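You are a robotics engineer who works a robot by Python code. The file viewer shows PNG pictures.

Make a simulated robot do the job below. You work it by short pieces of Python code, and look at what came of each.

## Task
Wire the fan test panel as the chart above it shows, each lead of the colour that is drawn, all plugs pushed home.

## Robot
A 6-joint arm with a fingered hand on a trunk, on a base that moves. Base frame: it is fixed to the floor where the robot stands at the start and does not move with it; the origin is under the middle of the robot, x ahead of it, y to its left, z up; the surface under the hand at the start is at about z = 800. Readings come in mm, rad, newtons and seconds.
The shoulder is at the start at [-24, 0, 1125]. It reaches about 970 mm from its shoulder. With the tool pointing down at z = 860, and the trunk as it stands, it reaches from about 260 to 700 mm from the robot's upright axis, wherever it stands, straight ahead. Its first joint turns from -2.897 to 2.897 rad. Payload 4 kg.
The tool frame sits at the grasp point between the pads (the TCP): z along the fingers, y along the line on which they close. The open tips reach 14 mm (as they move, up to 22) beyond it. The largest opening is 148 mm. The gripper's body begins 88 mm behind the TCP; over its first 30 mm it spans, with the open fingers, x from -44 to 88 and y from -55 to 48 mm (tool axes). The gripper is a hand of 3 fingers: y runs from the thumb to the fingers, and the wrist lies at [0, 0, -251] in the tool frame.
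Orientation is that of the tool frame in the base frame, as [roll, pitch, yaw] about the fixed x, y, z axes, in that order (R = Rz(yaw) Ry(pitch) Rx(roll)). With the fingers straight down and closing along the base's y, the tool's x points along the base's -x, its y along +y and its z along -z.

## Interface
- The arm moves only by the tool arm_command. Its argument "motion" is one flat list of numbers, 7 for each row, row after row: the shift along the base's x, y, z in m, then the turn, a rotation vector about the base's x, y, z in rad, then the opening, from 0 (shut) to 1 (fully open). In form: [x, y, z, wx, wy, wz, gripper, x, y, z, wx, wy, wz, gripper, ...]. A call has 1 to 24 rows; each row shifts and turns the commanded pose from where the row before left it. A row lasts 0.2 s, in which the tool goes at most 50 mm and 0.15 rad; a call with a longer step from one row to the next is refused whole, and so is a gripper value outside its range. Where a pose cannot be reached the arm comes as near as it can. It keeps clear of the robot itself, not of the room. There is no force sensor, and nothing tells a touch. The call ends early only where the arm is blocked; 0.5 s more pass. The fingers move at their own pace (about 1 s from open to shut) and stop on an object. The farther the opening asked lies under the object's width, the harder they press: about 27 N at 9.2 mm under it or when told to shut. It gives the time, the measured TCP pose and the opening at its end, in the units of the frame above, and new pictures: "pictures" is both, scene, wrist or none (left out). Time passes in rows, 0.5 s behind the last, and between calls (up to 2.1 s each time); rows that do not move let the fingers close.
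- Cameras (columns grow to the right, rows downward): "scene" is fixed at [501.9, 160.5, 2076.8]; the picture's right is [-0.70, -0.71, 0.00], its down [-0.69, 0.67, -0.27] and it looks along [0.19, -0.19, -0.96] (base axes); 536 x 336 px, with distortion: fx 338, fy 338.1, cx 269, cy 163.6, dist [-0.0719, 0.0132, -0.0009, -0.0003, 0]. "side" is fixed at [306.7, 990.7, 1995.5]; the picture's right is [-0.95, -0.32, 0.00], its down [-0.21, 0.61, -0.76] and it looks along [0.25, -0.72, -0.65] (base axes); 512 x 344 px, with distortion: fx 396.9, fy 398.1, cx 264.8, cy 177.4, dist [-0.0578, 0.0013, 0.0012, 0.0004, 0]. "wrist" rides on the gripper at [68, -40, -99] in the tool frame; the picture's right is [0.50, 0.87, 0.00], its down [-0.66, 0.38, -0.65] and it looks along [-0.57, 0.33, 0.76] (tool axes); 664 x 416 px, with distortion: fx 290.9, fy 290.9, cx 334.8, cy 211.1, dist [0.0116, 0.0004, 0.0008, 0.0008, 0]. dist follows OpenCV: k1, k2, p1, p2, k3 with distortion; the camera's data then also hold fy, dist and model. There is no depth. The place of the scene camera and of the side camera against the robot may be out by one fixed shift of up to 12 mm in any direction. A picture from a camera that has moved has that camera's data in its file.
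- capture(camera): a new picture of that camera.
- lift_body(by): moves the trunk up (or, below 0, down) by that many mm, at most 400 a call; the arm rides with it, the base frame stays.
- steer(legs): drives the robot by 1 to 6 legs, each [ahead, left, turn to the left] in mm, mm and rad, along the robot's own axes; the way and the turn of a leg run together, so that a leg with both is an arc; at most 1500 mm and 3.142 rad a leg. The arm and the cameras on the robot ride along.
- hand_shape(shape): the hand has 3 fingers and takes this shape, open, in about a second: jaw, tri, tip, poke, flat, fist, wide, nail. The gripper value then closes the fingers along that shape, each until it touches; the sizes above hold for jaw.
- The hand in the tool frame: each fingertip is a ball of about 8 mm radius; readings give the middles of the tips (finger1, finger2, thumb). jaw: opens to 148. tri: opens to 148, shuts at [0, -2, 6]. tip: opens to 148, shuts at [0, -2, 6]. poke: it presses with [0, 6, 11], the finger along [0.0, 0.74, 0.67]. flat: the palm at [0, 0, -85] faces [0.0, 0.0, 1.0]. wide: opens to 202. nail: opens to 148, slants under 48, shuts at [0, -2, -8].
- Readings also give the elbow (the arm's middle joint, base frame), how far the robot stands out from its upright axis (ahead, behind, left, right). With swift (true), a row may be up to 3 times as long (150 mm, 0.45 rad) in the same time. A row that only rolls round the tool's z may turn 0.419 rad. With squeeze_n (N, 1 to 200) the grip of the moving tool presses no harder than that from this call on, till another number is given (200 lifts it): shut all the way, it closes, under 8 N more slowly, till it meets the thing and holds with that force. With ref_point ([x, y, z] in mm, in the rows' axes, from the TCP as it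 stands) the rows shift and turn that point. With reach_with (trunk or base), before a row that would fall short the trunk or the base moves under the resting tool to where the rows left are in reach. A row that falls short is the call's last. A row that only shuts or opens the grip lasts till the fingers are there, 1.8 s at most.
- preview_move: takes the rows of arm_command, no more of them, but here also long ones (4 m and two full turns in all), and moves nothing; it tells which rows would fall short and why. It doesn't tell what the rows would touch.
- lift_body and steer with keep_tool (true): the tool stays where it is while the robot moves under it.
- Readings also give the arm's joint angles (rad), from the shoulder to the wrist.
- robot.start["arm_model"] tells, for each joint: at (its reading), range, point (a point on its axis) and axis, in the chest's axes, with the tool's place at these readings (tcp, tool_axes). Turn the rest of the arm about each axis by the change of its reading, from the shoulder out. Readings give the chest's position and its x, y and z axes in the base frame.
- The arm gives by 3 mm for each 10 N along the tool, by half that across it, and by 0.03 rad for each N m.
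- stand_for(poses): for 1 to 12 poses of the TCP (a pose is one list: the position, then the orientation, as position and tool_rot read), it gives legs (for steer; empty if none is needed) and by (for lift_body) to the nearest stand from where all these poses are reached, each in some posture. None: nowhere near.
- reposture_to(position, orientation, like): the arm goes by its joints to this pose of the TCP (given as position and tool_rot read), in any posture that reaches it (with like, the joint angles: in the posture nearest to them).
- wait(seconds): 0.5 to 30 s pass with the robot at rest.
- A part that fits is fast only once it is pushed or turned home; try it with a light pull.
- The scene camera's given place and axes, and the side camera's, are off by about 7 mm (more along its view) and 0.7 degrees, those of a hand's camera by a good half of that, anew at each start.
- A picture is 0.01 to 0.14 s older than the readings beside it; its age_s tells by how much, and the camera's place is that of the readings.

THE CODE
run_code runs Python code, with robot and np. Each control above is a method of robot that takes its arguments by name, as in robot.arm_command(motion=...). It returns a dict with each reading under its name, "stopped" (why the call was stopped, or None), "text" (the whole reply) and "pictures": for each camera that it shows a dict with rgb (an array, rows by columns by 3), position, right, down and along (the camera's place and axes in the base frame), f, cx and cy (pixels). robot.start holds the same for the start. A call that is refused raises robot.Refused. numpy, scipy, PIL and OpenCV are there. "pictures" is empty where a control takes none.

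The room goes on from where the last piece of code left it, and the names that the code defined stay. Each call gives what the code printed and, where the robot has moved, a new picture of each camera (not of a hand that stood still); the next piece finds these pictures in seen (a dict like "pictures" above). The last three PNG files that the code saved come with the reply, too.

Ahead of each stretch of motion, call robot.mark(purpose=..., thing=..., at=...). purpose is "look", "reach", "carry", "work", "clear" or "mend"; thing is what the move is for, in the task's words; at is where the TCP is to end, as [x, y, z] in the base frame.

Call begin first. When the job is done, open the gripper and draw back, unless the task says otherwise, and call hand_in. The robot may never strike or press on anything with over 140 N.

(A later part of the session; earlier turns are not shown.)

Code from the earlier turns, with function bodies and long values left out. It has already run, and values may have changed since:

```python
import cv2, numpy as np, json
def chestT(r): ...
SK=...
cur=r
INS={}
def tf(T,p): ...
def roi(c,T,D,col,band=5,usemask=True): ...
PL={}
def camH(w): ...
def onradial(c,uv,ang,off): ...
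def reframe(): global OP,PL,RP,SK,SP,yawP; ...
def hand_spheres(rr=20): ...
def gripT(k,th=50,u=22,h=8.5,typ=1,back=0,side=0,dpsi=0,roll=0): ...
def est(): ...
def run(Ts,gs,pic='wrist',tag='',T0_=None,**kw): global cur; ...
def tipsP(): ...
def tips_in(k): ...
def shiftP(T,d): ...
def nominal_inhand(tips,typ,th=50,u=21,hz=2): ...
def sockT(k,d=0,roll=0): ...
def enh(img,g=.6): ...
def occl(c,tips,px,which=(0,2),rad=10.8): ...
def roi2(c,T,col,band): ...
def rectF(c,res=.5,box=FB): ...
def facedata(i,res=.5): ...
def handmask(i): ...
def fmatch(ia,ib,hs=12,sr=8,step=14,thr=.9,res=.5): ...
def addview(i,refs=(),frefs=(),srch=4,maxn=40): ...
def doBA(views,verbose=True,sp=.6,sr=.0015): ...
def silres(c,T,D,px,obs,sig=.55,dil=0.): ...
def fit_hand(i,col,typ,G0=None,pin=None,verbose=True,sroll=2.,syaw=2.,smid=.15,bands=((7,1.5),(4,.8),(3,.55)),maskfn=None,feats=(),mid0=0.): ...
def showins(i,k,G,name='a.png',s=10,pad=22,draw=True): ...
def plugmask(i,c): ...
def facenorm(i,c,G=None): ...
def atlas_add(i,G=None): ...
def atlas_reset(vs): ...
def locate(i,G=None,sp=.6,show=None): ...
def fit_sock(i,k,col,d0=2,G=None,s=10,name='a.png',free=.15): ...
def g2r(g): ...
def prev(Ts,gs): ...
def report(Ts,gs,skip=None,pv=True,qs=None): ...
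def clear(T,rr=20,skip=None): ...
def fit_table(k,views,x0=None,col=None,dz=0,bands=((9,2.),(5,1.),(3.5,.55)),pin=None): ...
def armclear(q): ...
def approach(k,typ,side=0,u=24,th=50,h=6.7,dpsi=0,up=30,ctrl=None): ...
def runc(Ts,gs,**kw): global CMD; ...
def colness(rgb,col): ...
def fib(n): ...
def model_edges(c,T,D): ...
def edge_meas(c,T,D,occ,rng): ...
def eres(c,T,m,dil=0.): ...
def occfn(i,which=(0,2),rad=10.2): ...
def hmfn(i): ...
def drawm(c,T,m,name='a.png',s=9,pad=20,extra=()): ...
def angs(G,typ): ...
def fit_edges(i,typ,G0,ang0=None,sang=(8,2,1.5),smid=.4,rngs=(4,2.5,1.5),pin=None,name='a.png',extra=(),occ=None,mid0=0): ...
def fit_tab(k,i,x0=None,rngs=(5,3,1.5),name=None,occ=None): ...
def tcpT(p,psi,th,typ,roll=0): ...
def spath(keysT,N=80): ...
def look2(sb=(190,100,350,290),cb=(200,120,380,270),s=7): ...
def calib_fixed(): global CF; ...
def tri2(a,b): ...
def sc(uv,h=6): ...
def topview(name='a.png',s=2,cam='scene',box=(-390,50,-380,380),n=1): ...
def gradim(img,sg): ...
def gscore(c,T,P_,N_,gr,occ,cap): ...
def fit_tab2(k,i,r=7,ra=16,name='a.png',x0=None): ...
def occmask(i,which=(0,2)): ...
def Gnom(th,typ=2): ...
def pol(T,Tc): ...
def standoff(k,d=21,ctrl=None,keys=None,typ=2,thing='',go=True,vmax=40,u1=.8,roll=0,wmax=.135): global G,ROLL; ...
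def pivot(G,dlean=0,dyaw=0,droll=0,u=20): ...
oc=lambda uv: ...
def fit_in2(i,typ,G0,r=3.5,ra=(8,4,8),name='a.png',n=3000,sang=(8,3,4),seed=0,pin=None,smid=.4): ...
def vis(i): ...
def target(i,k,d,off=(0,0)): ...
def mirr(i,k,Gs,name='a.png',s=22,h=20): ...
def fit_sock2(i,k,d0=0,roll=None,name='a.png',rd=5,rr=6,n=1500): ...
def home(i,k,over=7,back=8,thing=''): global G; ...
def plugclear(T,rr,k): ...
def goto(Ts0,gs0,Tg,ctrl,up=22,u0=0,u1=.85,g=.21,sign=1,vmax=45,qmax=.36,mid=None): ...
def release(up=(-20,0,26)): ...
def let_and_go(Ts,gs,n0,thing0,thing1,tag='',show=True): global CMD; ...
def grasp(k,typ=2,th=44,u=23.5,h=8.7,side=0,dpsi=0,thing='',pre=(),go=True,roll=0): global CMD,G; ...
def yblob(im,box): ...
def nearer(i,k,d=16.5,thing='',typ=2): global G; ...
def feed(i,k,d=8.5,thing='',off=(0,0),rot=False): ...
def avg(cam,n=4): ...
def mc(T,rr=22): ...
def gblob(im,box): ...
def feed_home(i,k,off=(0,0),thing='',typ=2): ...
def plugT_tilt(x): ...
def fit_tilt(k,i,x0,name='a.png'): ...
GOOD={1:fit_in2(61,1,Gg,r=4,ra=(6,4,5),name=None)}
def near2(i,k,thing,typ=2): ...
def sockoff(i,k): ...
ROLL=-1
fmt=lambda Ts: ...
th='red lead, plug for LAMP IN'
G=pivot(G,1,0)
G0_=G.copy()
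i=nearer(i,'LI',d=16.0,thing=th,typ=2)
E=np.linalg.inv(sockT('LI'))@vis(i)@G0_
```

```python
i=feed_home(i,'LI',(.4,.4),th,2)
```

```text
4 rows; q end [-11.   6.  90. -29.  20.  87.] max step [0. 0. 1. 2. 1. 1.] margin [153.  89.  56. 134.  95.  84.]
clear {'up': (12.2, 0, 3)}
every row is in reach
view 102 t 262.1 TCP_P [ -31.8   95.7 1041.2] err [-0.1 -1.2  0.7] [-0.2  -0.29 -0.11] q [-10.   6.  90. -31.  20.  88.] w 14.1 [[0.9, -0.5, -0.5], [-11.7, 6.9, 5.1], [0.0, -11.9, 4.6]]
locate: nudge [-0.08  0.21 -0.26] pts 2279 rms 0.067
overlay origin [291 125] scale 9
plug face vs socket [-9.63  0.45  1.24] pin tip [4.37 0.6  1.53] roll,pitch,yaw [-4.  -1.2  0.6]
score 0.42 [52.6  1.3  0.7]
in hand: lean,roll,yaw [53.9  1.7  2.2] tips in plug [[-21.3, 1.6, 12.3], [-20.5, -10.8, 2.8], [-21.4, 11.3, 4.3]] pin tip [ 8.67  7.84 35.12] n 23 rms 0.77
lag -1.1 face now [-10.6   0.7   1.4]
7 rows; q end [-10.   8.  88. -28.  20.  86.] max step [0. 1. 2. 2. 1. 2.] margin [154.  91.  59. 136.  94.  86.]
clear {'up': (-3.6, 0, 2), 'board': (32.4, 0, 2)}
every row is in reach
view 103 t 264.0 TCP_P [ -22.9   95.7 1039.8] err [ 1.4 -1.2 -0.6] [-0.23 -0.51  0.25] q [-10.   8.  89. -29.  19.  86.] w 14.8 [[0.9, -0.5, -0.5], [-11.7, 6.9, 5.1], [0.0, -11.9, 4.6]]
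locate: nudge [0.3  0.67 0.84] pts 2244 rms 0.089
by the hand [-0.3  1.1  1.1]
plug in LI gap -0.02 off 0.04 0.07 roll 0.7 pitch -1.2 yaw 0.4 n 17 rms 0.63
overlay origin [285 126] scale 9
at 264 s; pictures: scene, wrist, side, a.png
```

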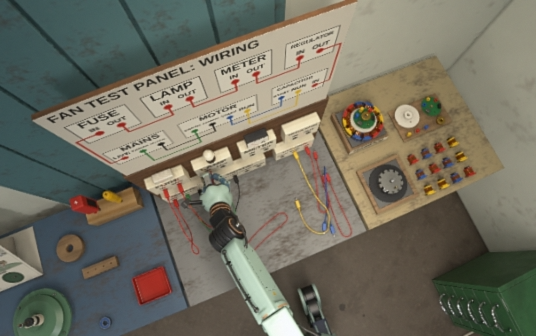

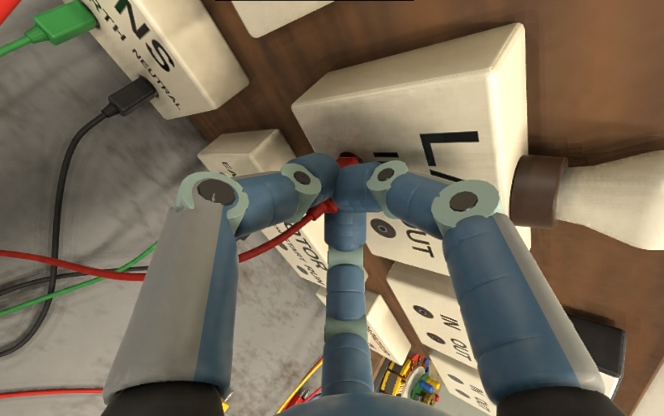

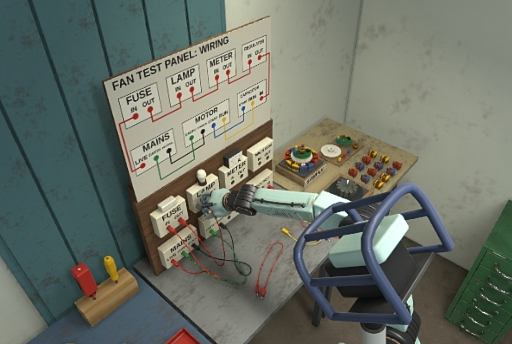

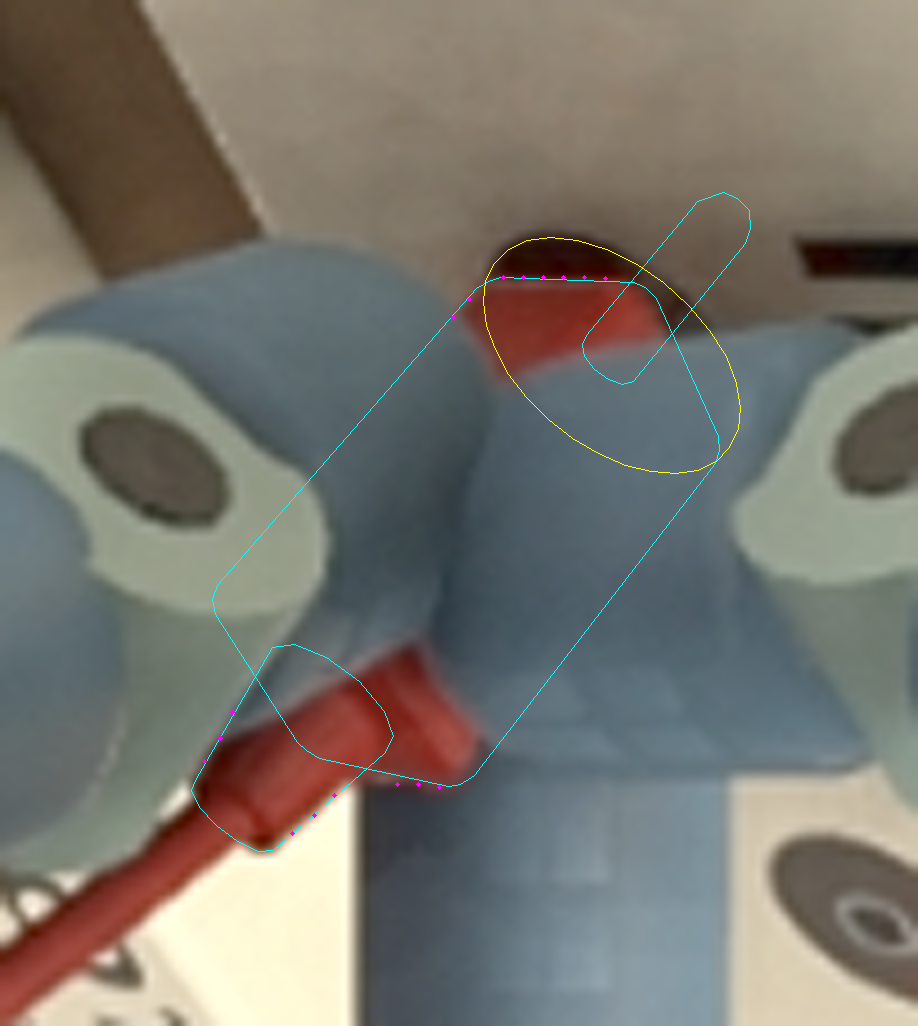

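```python
INS['LI']='R'
Tc=chestT(cur)
def cl(T,rr,ks):
    c=clear(T,rr); return {k:c[k][0] for k in ks if k in c}
for k,extra in (('mR',[]),('mS',['mR']),('cS',['mR'])):
    for e in extra: INS[e]='x'
    for typ in (1,2):
        for roll in (-25,-15,0,10,18,25,32):
            Th=sockT(k,0,roll)@np.linalg.inv(GOOD[typ]); print(k,typ,roll,pol(Th,Tc),cl(Th,14,['table','low','up','mC','mR','cR']),cl(Th,19,['mC','mR','cR']))
    for e in extra: INS.pop(e)
topview('a.png',s=3,n=4,box=(-380,30,-360,-40))
```

```text
mR 1 -25 20/-157/-44 {'table': 45.7, 'low': 2.4, 'up': 67.7, 'mC': 45.3, 'cR': 94.2} {'mC': 45.0, 'cR': 93.5}
mR 1 -15 X16/-179/-16 {'table': 52.2, 'low': 2.4, 'up': 64.1, 'mC': 44.0, 'cR': 90.1} {'mC': 43.6, 'cR': 89.3}
mR 1 0 18/141/35 {'table': 58.0, 'low': 2.4, 'up': 62.2, 'mC': 44.4, 'cR': 86.9} {'mC': 43.9, 'cR': 86.1}
mR 1 10 24/125/58 {'table': 53.5, 'low': 2.4, 'up': 63.4, 'mC': 46.4, 'cR': 83.9} {'mC': 45.9, 'cR': 83.9}
mR 1 18 29/118/70 {'table': 49.1, 'low': 2.4, 'up': 65.7, 'mC': 49.3, 'cR': 69.8} {'mC': 48.2, 'cR': 69.8}
mR 1 25 34/115/78 {'table': 44.1, 'low': 2.4, 'up': 68.6, 'mC': 52.4, 'cR': 58.3} {'mC': 50.6, 'cR': 58.3}
mR 1 32 39/114/84 {'table': 39.2, 'low': 2.4, 'up': 72.5, 'mC': 55.3, 'cR': 48.2} {'mC': 53.6, 'cR': 48.2}
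mR 2 -25 X21/-145/-176 {'table': 48.7, 'low': 0.8, 'up': 63.9, 'mC': 41.5, 'cR': 99.3} {'mC': 41.3, 'cR': 98.6}
mR 2 -15 X15/-165/-150 {'table': 55.9, 'low': 0.8, 'up': 59.5, 'mC': 40.9, 'cR': 93.9} {'mC': 40.5, 'cR': 93.2}
mR 2 0 14/143/-88 {'table': 62.9, 'low': 0.8, 'up': 56.6, 'mC': 42.3, 'cR': 88.3} {'mC': 41.8, 'cR': 87.5}
mR 2 10 20/122/-61 {'table': 59.7, 'low': 0.8, 'up': 57.3, 'mC': 45.5, 'cR': 86.5} {'mC': 45.0, 'cR': 85.8}
mR 2 18 25/115/-48 {'table': 56.1, 'low': 0.8, 'up': 59.3, 'mC': 49.4, 'cR': 86.1} {'mC': 48.5, 'cR': 85.5}
mR 2 25 31/111/-39 {'table': 51.4, 'low': 0.8, 'up': 62.1, 'mC': 53.4, 'cR': 86.5} {'mC': 51.6, 'cR': 85.9}
mR 2 32 36/110/-33 {'table': 46.3, 'low': 0.8, 'up': 65.9, 'mC': 57.0, 'cR': 87.5} {'mC': 55.3, 'cR': 87.0}
mS 1 -25 23/-143/-56 {'table': 45.7, 'low': 2.4, 'up': 67.7, 'mC': 7.2, 'mR': 8.2, 'cR': 140.4} {'mC': 7.0, 'mR': 5.0, 'cR': 139.6}
mS 1 -15 17/-159/-32 {'table': 52.2, 'low': 2.4, 'up': 64.1, 'mC': 6.1, 'mR': 6.4, 'cR': 136.5} {'mC': 4.2, 'mR': 3.1, 'cR': 135.6}
mS 1 0 16/158/20 {'table': 58.0, 'low': 2.4, 'up': 62.2, 'mC': 6.0, 'mR': 5.4, 'cR': 132.0} {'mC': 3.0, 'mR': 2.6, 'cR': 132.0}
mS 1 10 20/137/48 {'table': 53.5, 'low': 2.4, 'up': 63.4, 'mC': 6.4, 'mR': 5.5, 'cR': 112.3} {'mC': 3.3, 'mR': 3.4, 'cR': 112.3}
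mS 1 18 25/128/63 {'table': 49.1, 'low': 2.4, 'up': 65.7, 'mC': 7.4, 'mR': 5.9, 'cR': 97.3} {'mC': 4.2, 'mR': 5.0, 'cR': 97.3}
mS 1 25 30/123/72 {'table': 44.1, 'low': 2.4, 'up': 68.6, 'mC': 9.0, 'mR': 7.2, 'cR': 85.2} {'mC': 5.9, 'mR': 7.5, 'cR': 85.2}
mS 1 32 35/121/79 {'table': 39.2, 'low': 2.4, 'up': 72.5, 'mC': 11.3, 'mR': 9.5, 'cR': 74.9} {'mC': 8.5, 'mR': 10.4, 'cR': 74.9}
mS 2 -25 X24/-133/174 {'table': 48.7, 'low': 0.8, 'up': 63.9, 'mC': 4.0, 'mR': 13.0, 'cR': 145.4} {'mC': 3.8, 'mR': 10.1, 'cR': 144.6}
mS 2 -15 17/-146/-167 {'table': 55.9, 'low': 0.8, 'up': 59.5, 'mC': 3.6, 'mR': 9.5, 'cR': 140.2} {'mC': 2.3, 'mR': 6.2, 'cR': 139.4}
mS 2 0 X12/166/-109 {'table': 62.9, 'low': 0.8, 'up': 56.6, 'mC': 4.0, 'mR': 5.4, 'cR': 134.8} {'mC': 2.1, 'mR': 3.4, 'cR': 133.9}
mS 2 10 16/136/-72 {'table': 59.7, 'low': 0.8, 'up': 57.3, 'mC': 6.3, 'mR': 4.7, 'cR': 133.0} {'mC': 3.1, 'mR': 3.1, 'cR': 132.2}
mS 2 18 22/124/-55 {'table': 56.1, 'low': 0.8, 'up': 59.3, 'mC': 8.6, 'mR': 4.6, 'cR': 132.7} {'mC': 5.4, 'mR': 3.4, 'cR': 131.9}
mS 2 25 27/119/-45 {'table': 51.4, 'low': 0.8, 'up': 62.1, 'mC': 11.2, 'mR': 4.8, 'cR': 133.0} {'mC': 8.2, 'mR': 4.2, 'cR': 132.3}
mS 2 32 32/116/-38 {'table': 46.3, 'low': 0.8, 'up': 65.9, 'mC': 14.1, 'mR': 5.5, 'cR': 134.0} {'mC': 11.5, 'mR': 5.8, 'cR': 133.4}
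cS 1 -25 X18/170/-16 {'table': 45.7, 'low': 2.4, 'up': 67.7, 'mC': 135.0, 'mR': 44.5, 'cR': 8.5} {'mC': 134.3, 'mR': 44.3, 'cR': 5.3}
cS 1 -15 18/144/17 {'table': 52.2, 'low': 2.4, 'up': 64.1, 'mC': 133.6, 'mR': 43.2, 'cR': 6.6} {'mC': 132.8, 'mR': 42.9, 'cR': 3.4}
cS 1 0 24/116/55 {'table': 58.0, 'low': 2.4, 'up': 62.2, 'mC': 134.0, 'mR': 43.6, 'cR': 5.6} {'mC': 133.2, 'mR': 43.1, 'cR': 2.9}
cS 1 10 31/108/71 {'table': 53.5, 'low': 2.4, 'up': 63.4, 'mC': 136.0, 'mR': 45.6, 'cR': 5.6} {'mC': 135.1, 'mR': 45.1, 'cR': 3.7}
cS 1 18 36/104/80 {'table': 49.1, 'low': 2.4, 'up': 65.7, 'mC': 138.7, 'mR': 48.5, 'cR': 6.0} {'mC': 137.8, 'mR': 47.3, 'cR': 5.3}
cS 1 25 41/103/87 {'table': 44.1, 'low': 2.4, 'up': 68.6, 'mC': 141.7, 'mR': 51.5, 'cR': 7.3} {'mC': 140.9, 'mR': 49.7, 'cR': 7.7}
cS 1 32 46/102/93 {'table': 39.2, 'low': 2.4, 'up': 72.5, 'mC': 145.3, 'mR': 54.4, 'cR': 9.7} {'mC': 144.5, 'mR': 52.7, 'cR': 10.6}
cS 2 -25 X17/-178/-149 {'table': 48.7, 'low': 0.8, 'up': 63.9, 'mC': 82.8, 'mR': 40.8, 'cR': 13.2} {'mC': 82.8, 'mR': 40.5, 'cR': 10.3}
cS 2 -15 14/151/-111 {'table': 55.9, 'low': 0.8, 'up': 59.5, 'mC': 101.8, 'mR': 40.1, 'cR': 9.7} {'mC': 101.8, 'mR': 39.7, 'cR': 6.5}
cS 2 0 21/114/-64 {'table': 62.9, 'low': 0.8, 'up': 56.6, 'mC': 132.2, 'mR': 41.5, 'cR': 5.6} {'mC': 131.4, 'mR': 41.0, 'cR': 3.7}
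cS 2 10 27/104/-47 {'table': 59.7, 'low': 0.8, 'up': 57.3, 'mC': 135.2, 'mR': 44.7, 'cR': 4.8} {'mC': 134.3, 'mR': 44.2, 'cR': 3.4}
cS 2 18 33/100/-37 {'table': 56.1, 'low': 0.8, 'up': 59.3, 'mC': 138.6, 'mR': 48.6, 'cR': 4.8} {'mC': 137.7, 'mR': 47.6, 'cR': 3.7}
cS 2 25 38/99/-31 {'table': 51.4, 'low': 0.8, 'up': 62.1, 'mC': 142.3, 'mR': 52.6, 'cR': 4.9} {'mC': 141.4, 'mR': 50.8, 'cR': 4.5}
cS 2 32 43/98/-25 {'table': 46.3, 'low': 0.8, 'up': 65.9, 'mC': 146.5, 'mR': 56.1, 'cR': 5.6} {'mC': 145.7, 'mR': 54.4, 'cR': 6.1}
at 264 s; pictures: a.png
```

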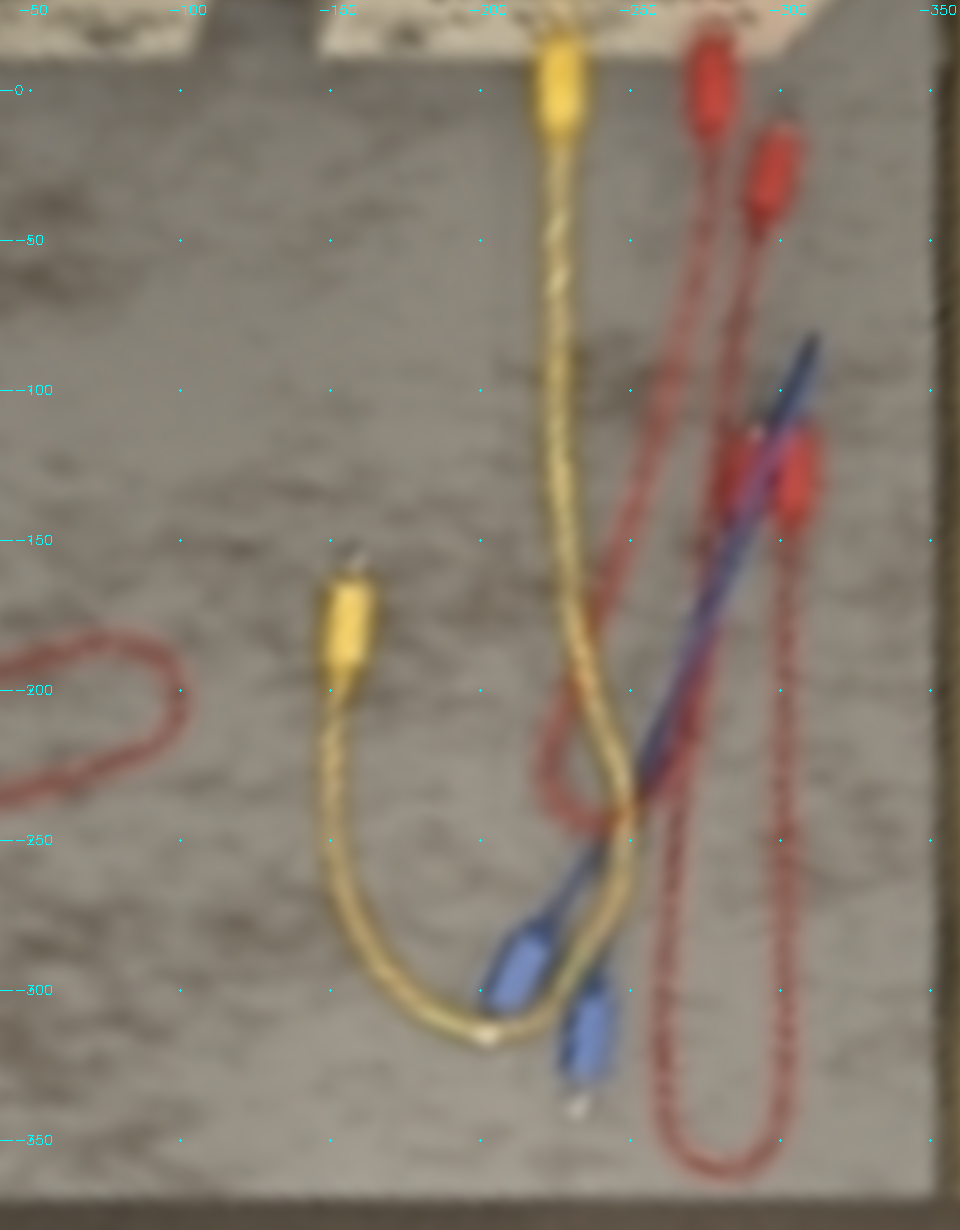

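```python
PL['Ya']=np.array([-163.,-157.,-6.])
Ts0,gs0=release()
Tg=gripT('Ya',th=43,u=23.5,h=24,typ=2,back=6)
print(pol(Tg,Tc))
Ts,gs=goto(Ts0,gs0,Tg,[[-120,0,1080],[-200,-150,980]],up=16,u1=.9)
print(fmt(Ts)); print([pol(T,Tc) for T in Ts])
r=let_and_go(Ts,gs,3,'red plug in LAMP IN','yellow lead, plug for MOTOR RUN','over Ya')
if r:
    j,i=r; locate(j); fit_sock2(j,'LI',rd=1,name='b.png'); locate(i); fit_tab2('Ya',i,8,16); print(PL['Ya'],tips_in('Ya'))
```

```text
16/105/-55
[[-24, 97, 1040], [-30, 97, 1041], [-50, 99, 1067], [-65, 78, 1068], [-89, 41, 1064], [-111, 5, 1052], [-131, -29, 1035], [-149, -62, 1013], [-165, -93, 986], [-178, -119, 954], [-187, -140, 916], [-189, -152, 875], [-188, -154, 853], [-188, -154, 842], [-188, -154, 837]]
['20/-28/86', '20/-29/86', '23/-28/85', '23/-22/79', '22/-9/65', '21/7/48', '20/24/30', '19/42/11', '18/60/-7', '17/76/-25', '17/89/-39', '16/96/-45', '16/96/-45', '16/101/-51', '16/105/-55']
after letting go {'table': (17.6, 10, 12), 'up': (25.3, 0, 0), 'LI': (19.5, 10, 0)}
15 rows; q end [ 25.   6. 124. 105.  16. -55.] max step [ 6.  5.  5. 18.  3. 19.] margin [139.  76.  23.  59.  92.  86.]
clear {'table': (18.7, 10, 14), 'up': (4.7, 0, 0), 'LI': (-5.4, 10, 0)}
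every row is in reach
view 104 t 265.5 TCP_P [ -50.1   97.6 1065.1] err [ 0.2 -1.6 -2.2] [-0.2  -0.35  0.2 ] q [-11.   3.  91. -28.  22.  85.] w 30.6 [[19.7, 10.8, 5.7], [-19.7, 11.0, 6.1], [0.3, -23.3, 5.6]]
view 105 t 268.4 TCP_P [-187.9 -155.9  835.5] err [ 0.4 -1.6 -1.3] [-0.39 -0.44  0.27] q [ 25.   7. 124. 107.  17. -58.] w 31.6 [[19.4, 12.0, 6.1], [-19.7, 11.0, 6.1], [0.3, -23.3, 5.6]]
locate: nudge [-0.48  0.39  0.45] pts 2644 rms 0.072
plug in LI gap 0.36 off 0.18 -0.16 roll -4.5 pitch -0.1 yaw -0.7 n 44 rms 0.74
overlay origin [286 103] scale 9
locate: nudge [0.44 0.45 0.15] pts 393 rms 0.086
score 0.46 [-164. -158.   -6.]
Ya [-164.4 -157.8   -5.8] n 52 rms 0.80
overlay origin [253 100] scale 7
[-164.42745475 -157.7835413    -5.83084997] [[ -2.4  -0.6  46.7]
 [-27.3 -19.5  23.1]
 [-27.6  20.2  23.4]]
at 268 s; pictures: scene, wrist, side, b.png, a.png
```

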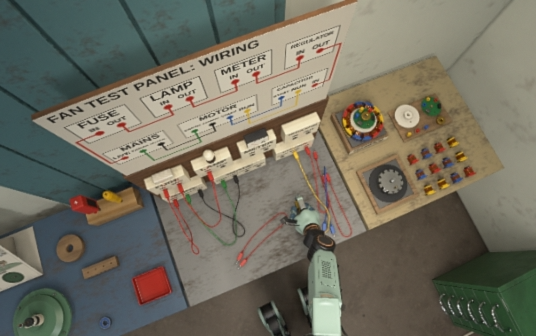

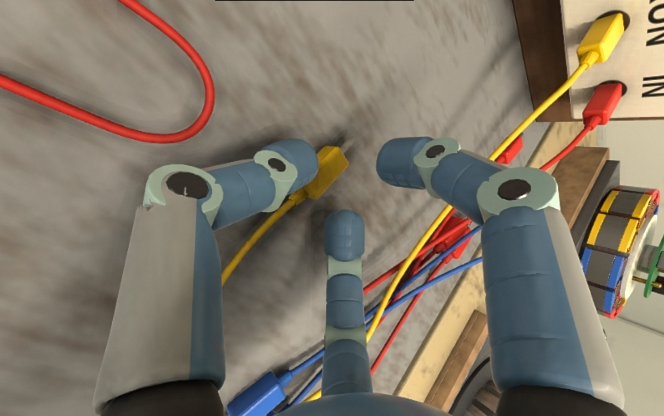

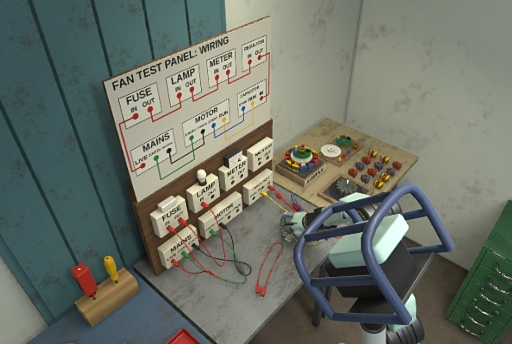

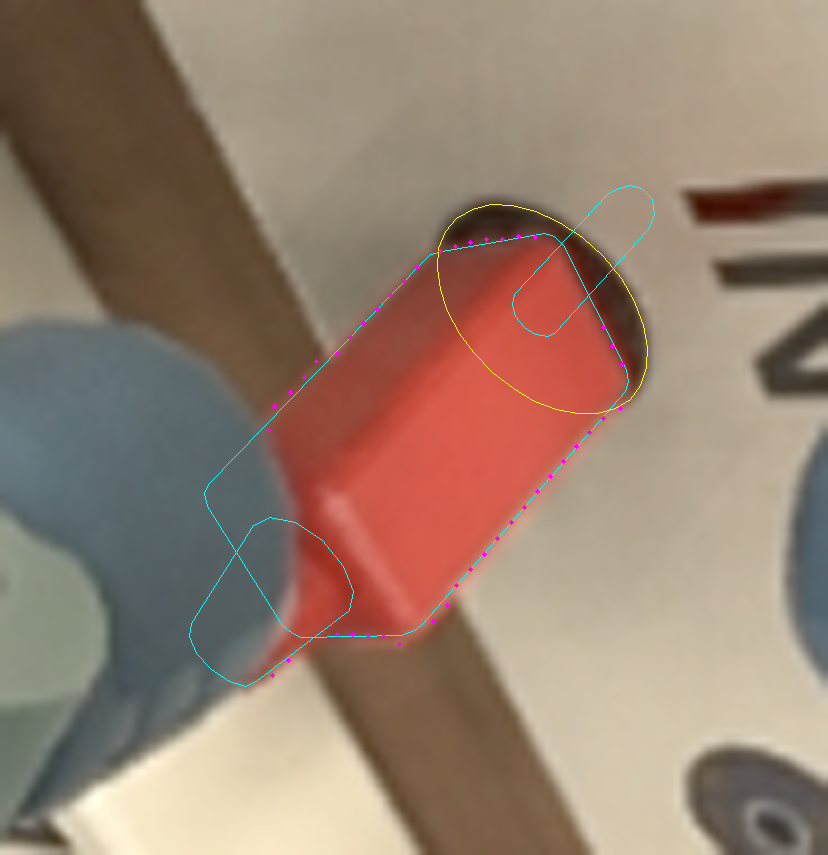

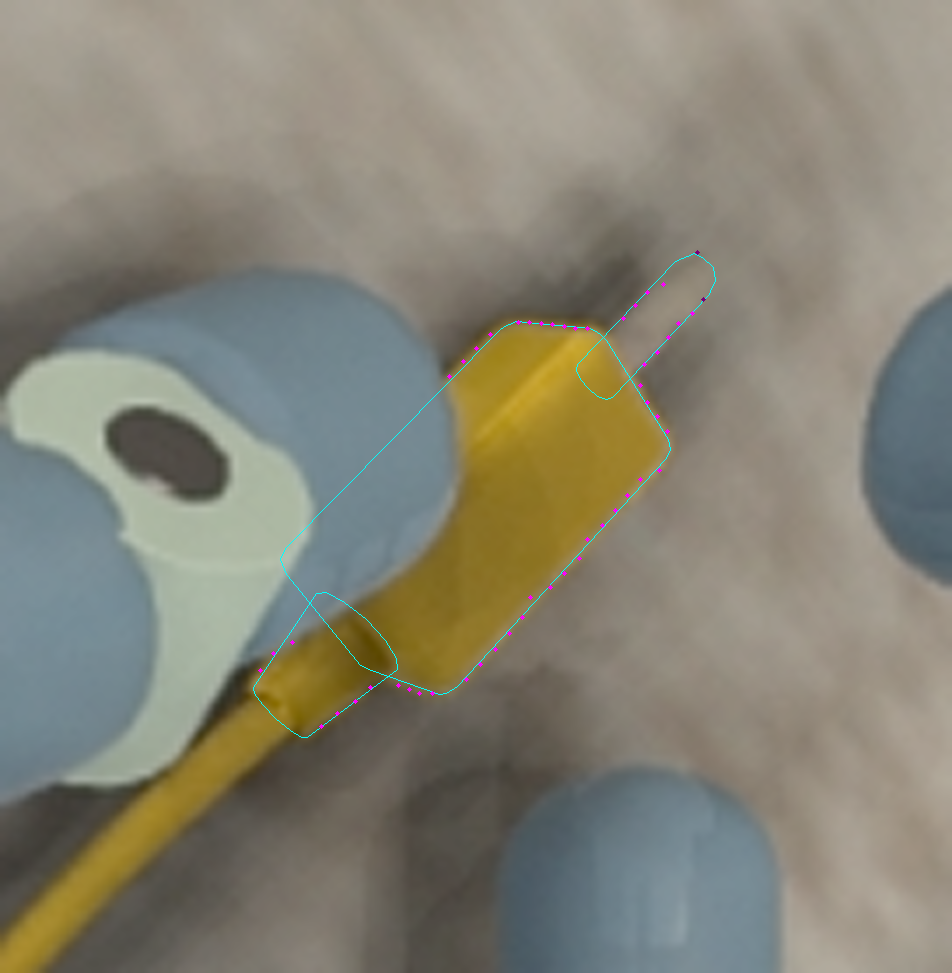

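```python
th='yellow lead, plug for MOTOR RUN'
i=grasp('Ya',typ=2,th=43,u=24,h=8.7,thing=th)
G0_=G.copy(); G=pivot(G,+9)
keys=[tcpT([-196,-152,855],-5,44,2,3),tcpT([-255,-140,945],-2,45,2,10),tcpT([-290,-122,1010],0,46,2,15),tcpT([-215,-95,990],0,49,2,20),tcpT([-125,-78,915],0,52,2,22)]
print([pol(T,Tc) for T in keys])
standoff('mR',d=21,keys=keys,typ=2,thing=th,roll=22,vmax=40,wmax=.148,go=False)
```

```text
6 rows; q end [ 24.   9. 123. 111.  17. -61.] max step [0. 1. 0. 2. 0. 2.] margin [140.  91.  24.  53.  98. 111.]
clear {'table': (1.7, 10, 3)}
every row is in reach
view 106 t 270.2 TCP_P [-184.  -155.9  818.9] err [ 1.1 -1.2  1.3] [ 0.12 -0.57 -0.08] q [ 25.   9. 123. 113.  18. -63.] w 16.3 [[2.8, 1.3, -2.0], [-10.3, 8.1, 5.2], [-0.6, -11.3, 4.4]]
[[-18.8   0.2  22.2]
 [-19.8 -12.2  11.4]
 [-21.1   9.5  11.3]]
score 0.47 [43.2 -1.1 -3.8]
in hand: lean,roll,yaw [44.6  0.3 -3.4] tips in plug [[-19.4, 1.1, 14.5], [-20.7, -11.2, 3.8], [-20.9, 10.5, 3.5]] pin tip [14.91  7.39 31.82] n 29 rms 0.61
overlay origin [286 119] scale 9
['21/97/-47', '38/72/-22', '52/65/-12', '43/75/-12', '34/96/-30']
at home {'table': (54.2, 12), 'low': (2.4, 0), 'up': (60.3, 34), 'board': (38.4, 0), 'right': (235.6, 33), 'cI': (135.8, 14), 'mC': (52.2, 23), 'cR': (89.5, 14), 'neut': (182.6, 24), 'earth': (230.1, 24), 'mE': (95.8, 24), 'live': (277.8, 24), 'FI': (264.0, 34), 'FO': (216.9, 34), 'LI': (118.2, 34)} 26/99/-26
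16 rows; q end [ 17.  18. 103. 103.  27. -31.] max step [ 5.  5.  5. 13.  7. 12.] margin [121.  67.  21.  60.  65. 120.]
clear {'table': (23.4, 10, 0), 'low': (23.4, 0, 15)}
every row is in reach
at 270 s; pictures: scene, wrist, side, a.png
```

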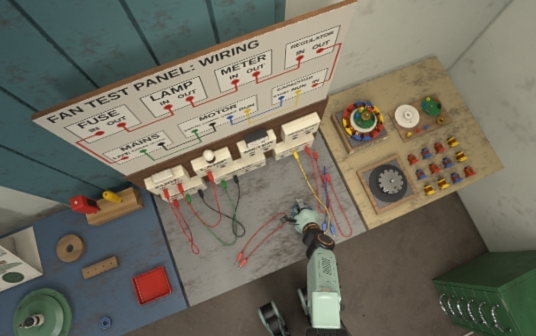

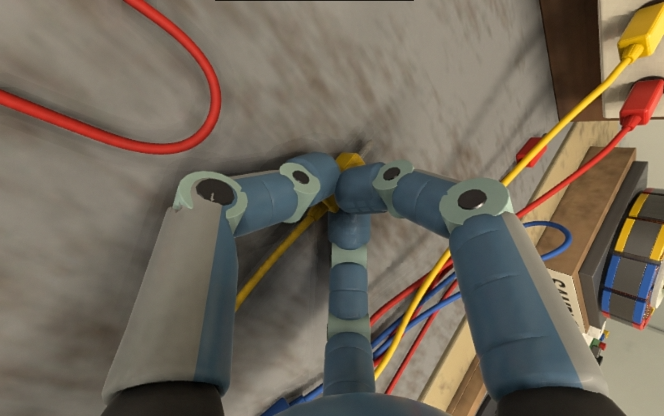

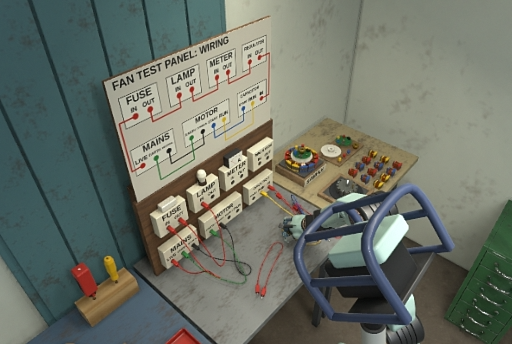

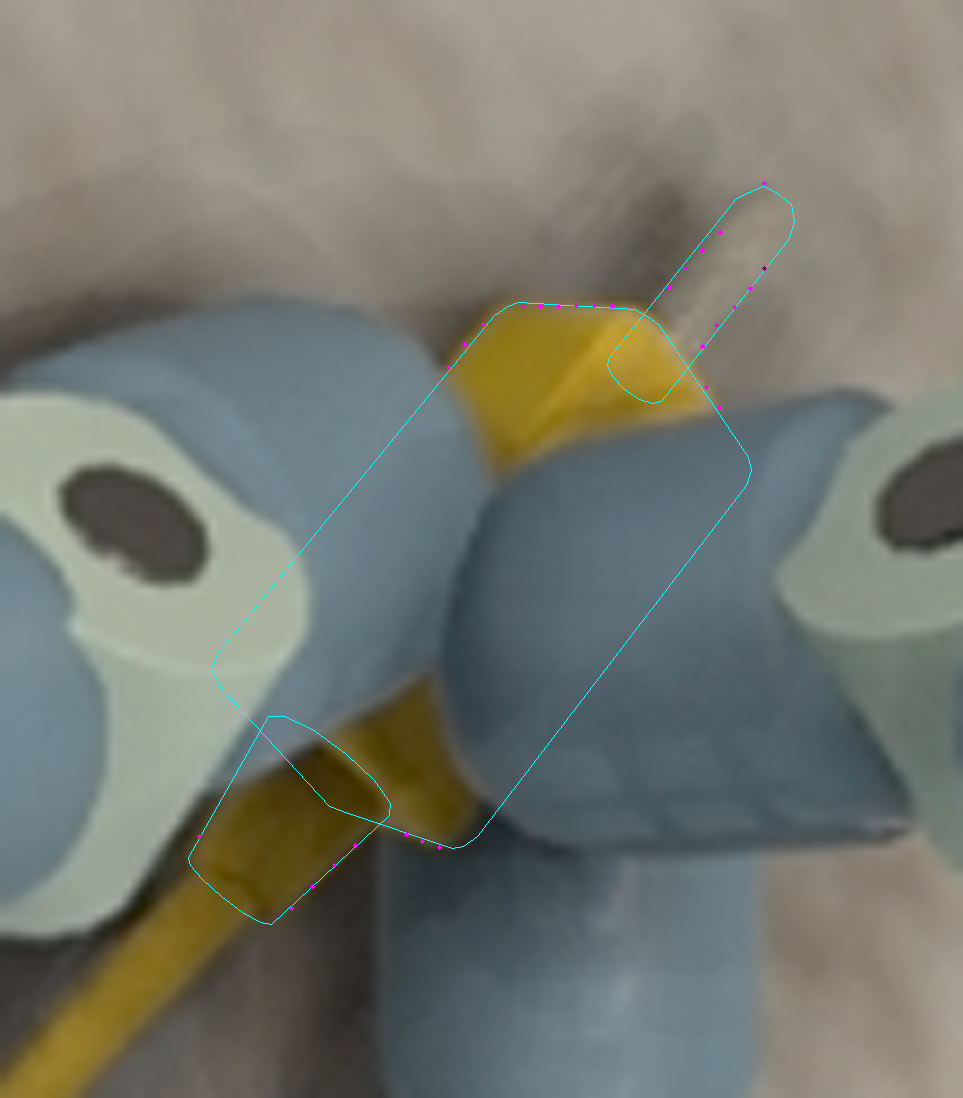

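```python
keys=[tcpT([-196,-152,855],-5,44,2,3),tcpT([-255,-142,950],-2,45,2,10),tcpT([-292,-125,1035],0,46,2,15),tcpT([-215,-95,1020],0,49,2,20),tcpT([-125,-78,925],0,52,2,22)]
i=standoff('mR',d=21,keys=keys,typ=2,thing=th,roll=22,vmax=40,wmax=.148)
sockoff(i,'mR')
```

```text
at home {'table': (54.2, 12), 'low': (2.4, 0), 'up': (60.3, 34), 'board': (38.4, 0), 'right': (235.6, 33), 'cI': (135.8, 14), 'mC': (52.2, 23), 'cR': (89.5, 14), 'neut': (182.6, 24), 'earth': (230.1, 24), 'mE': (95.8, 24), 'live': (277.8, 24), 'FI': (264.0, 34), 'FO': (216.9, 34), 'LI': (118.2, 34)} 26/99/-26
17 rows; q end [ 17.  18. 103. 103.  27. -31.] max step [ 6.  5.  4. 13.  7. 13.] margin [120.  66.  21.  60.  60. 120.]
clear {'table': (23.6, 10, 0), 'low': (23.4, 0, 16)}
would fall short: row 7 (row 7: the arm would meet the robot's body; short by 7.0 mm and 0.017 rad; another posture of the arm reaches the last pose; with reach_with the robot looks for a place from which the rows are in reach)
Traceback (most recent call last):
  File "code168", line 3, in <module>
    sockoff(i,'mR')
    ~~~~~~~^^^^^^^^
  File "code138", line 2, in sockoff
    o=findsock(WP[i]['fit'],*SK[k],4,8.3)
               ~~^^^
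TypeError: list indices must be integers or slices, not NoneType
at 270 s; pictures: scene, wrist, side
```

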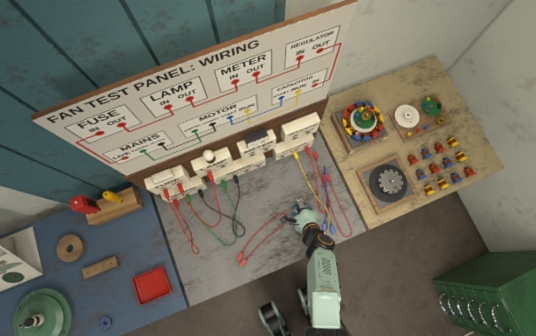

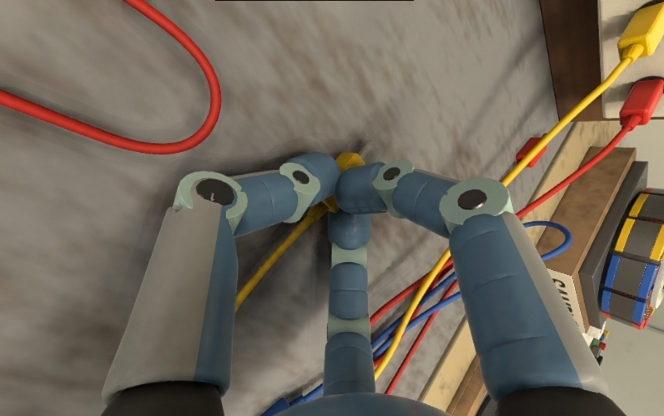

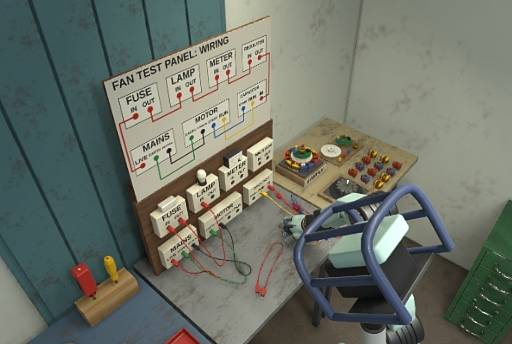

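```python
keys=[tcpT([-196,-152,855],-5,43,2,3),tcpT([-250,-140,945],-2,42,2,8),tcpT([-280,-120,1025],0,41,2,12),tcpT([-210,-95,1012],0,47,2,18),tcpT([-125,-78,922],0,52,2,22)]
i=standoff('mR',d=21,keys=keys,typ=2,thing=th,roll=22,vmax=40,wmax=.148)
if i: sockoff(i,'mR')
```

```text
at home {'table': (54.2, 12), 'low': (2.4, 0), 'up': (60.3, 34), 'board': (38.4, 0), 'right': (235.6, 33), 'cI': (135.8, 14), 'mC': (52.2, 23), 'cR': (89.5, 14), 'neut': (182.6, 24), 'earth': (230.1, 24), 'mE': (95.8, 24), 'live': (277.8, 24), 'FI': (264.0, 34), 'FO': (216.9, 34), 'LI': (118.2, 34)} 26/99/-26
17 rows; q end [ 17.  18. 103. 103.  27. -31.] max step [ 4.  5.  4. 15.  6. 15.] margin [124.  67.  23.  60.  63. 121.]
clear {'table': (18.6, 10, 0), 'low': (23.4, 0, 16)}
every row is in reach
view 107 t 274.1 TCP_P [-42.4 -74.9 878. ] err [ 0.5  0.1 -0.5] [ 0.15 -0.44  0.21] q [ 17.  18. 103. 104.  28. -32.] w 15.9 [[3.0, 1.9, 1.0], [-9.7, 7.4, 3.8], [0.0, -12.5, 4.8]]
score 0.53 [55.9  1.  -1.8]
in hand: lean,roll,yaw [55.3  1.8 -1.7] tips in plug [[-18.5, -0.4, 13.0], [-21.3, -11.1, 4.3], [-20.7, 11.0, 3.2]] pin tip [10.21  5.01 35.16] n 29 rms 0.63
overlay origin [287 121] scale 9
locate: nudge [0.15 0.14 0.24] pts 2961 rms 0.118
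overlay origin [285  97] scale 10
plug face vs socket [-21.17   0.79  -0.5 ] pin tip [-7.18  0.62 -0.91] roll,pitch,yaw [21.3  1.7 -0.7]
socket seen at [-0.41 -0.11] R 8.66 n 39 rms 0.15
at 274 s; pictures: scene, wrist, side, b.png, a.png
```

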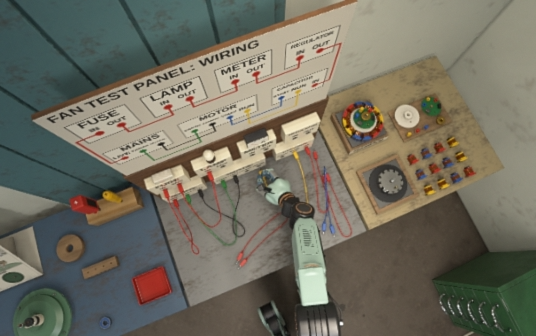

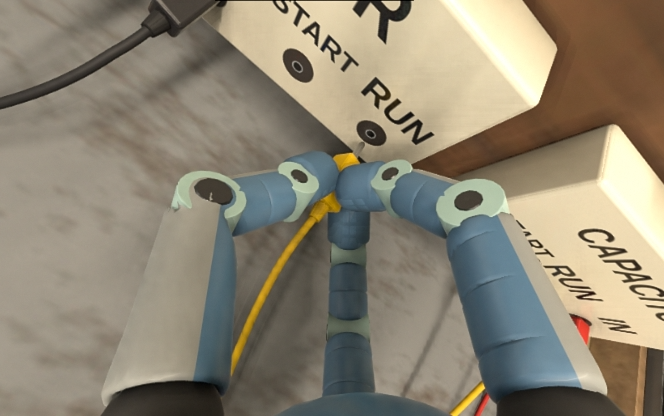

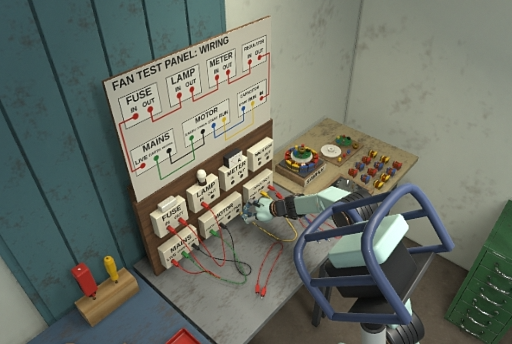

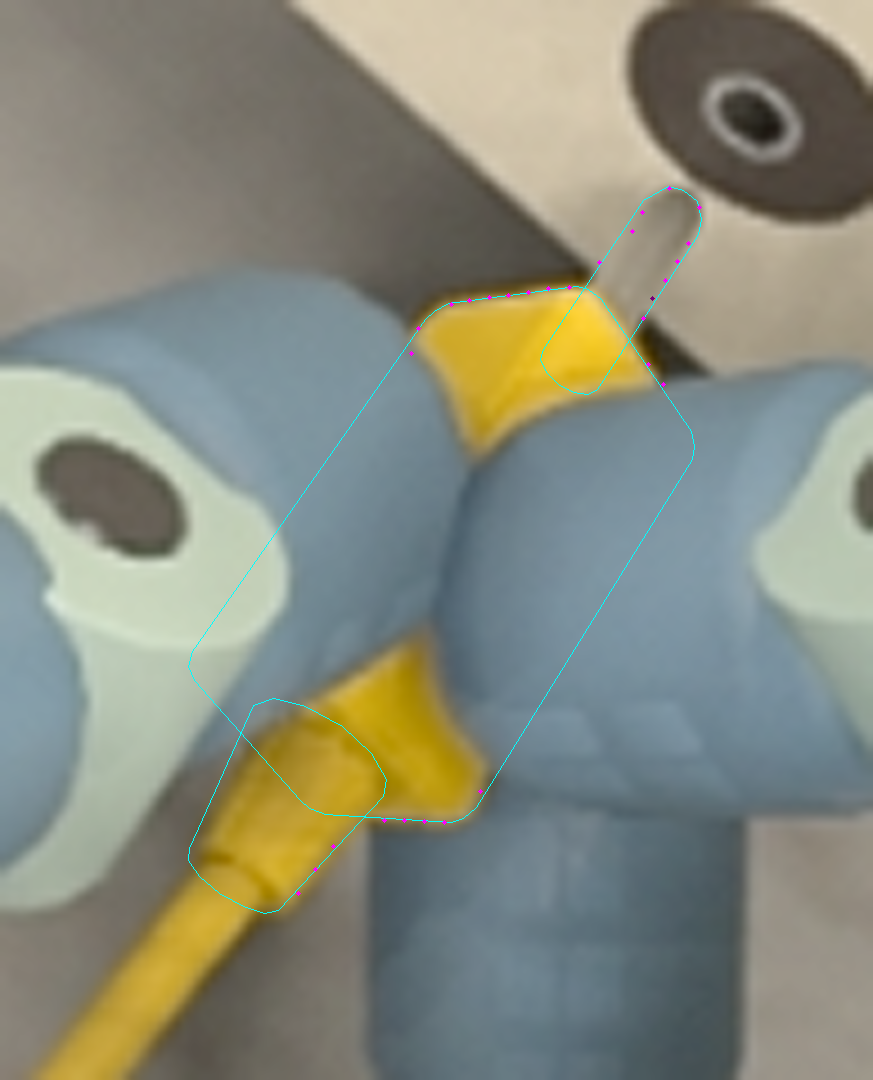

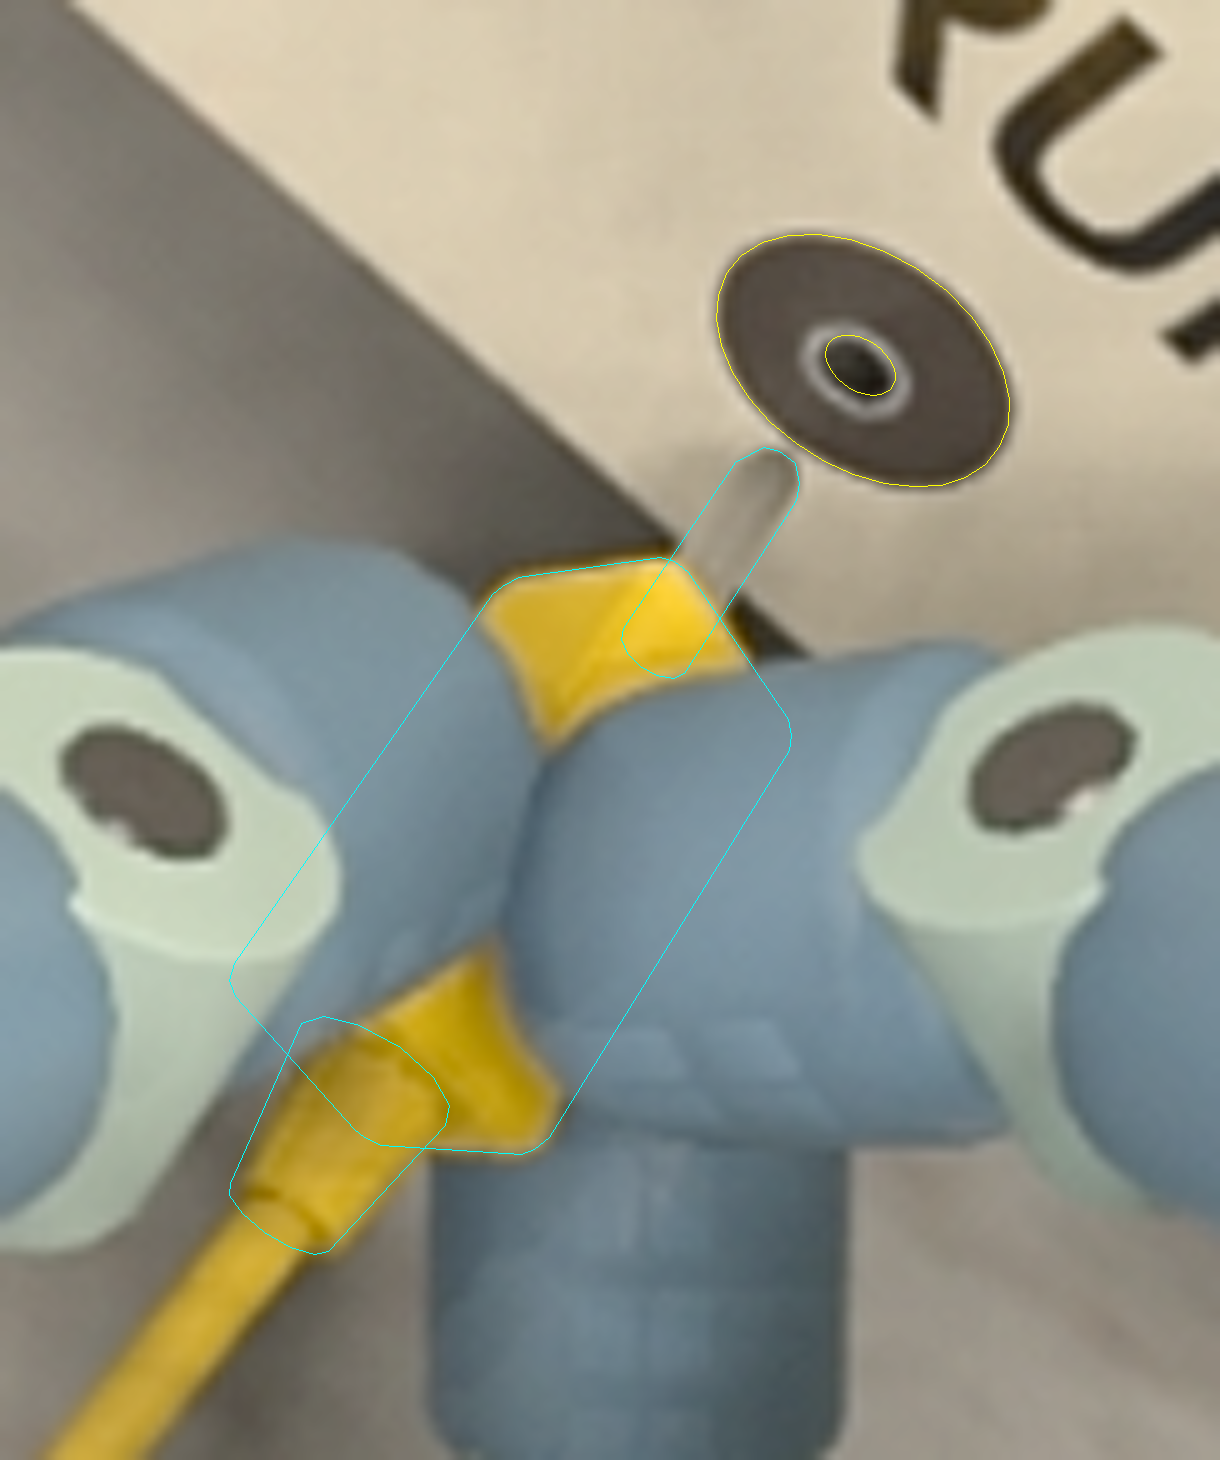

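```python
SK['mR']=(SK['mR'][0]-.35,SK['mR'][1]-.1)
i=near2(i,'mR',th,2); sockoff(i,'mR')
```

```text
1 rows; q end [ 18.  19. 103. 106.  29. -34.] max step [0. 1. 0. 2. 1. 2.] margin [146.  99.  44.  58.  86. 138.]
clear {'low': (19.2, 0, 0)}
every row is in reach
view 108 t 275.0 TCP_P [-37.7 -77.5 877.6] err [ 0.8 -0.9 -0.7] [-0.22 -0.52 -0.03] q [ 18.  19. 103. 107.  30. -36.] w 16.0 [[1.5, 0.9, -0.3], [-11.1, 7.6, 4.6], [0.0, -12.5, 4.8]]
locate: nudge [-0.48  0.98  0.94] pts 3000 rms 0.118
score 0.50 [55.2  2.2 -2.8]
in hand: lean,roll,yaw [55.   1.4 -3. ] tips in plug [[-20.7, 0.7, 13.5], [-21.6, -11.2, 4.2], [-20.5, 11.8, 4.3]] pin tip [ 9.51  4.6  35.9 ] n 25 rms 0.74
overlay origin [292 111] scale 9
plug face vs socket [-16.63  -0.19  -0.64] pin tip [-2.64  0.02 -0.44] roll,pitch,yaw [22.1 -0.8  0.9]
with the earlier fit [-2.79 -0.41  0.55]
socket seen at [ 0.05 -0.07] R 8.68 n 35 rms 0.14
at 275 s; pictures: scene, wrist, side, a.png, b.png
```

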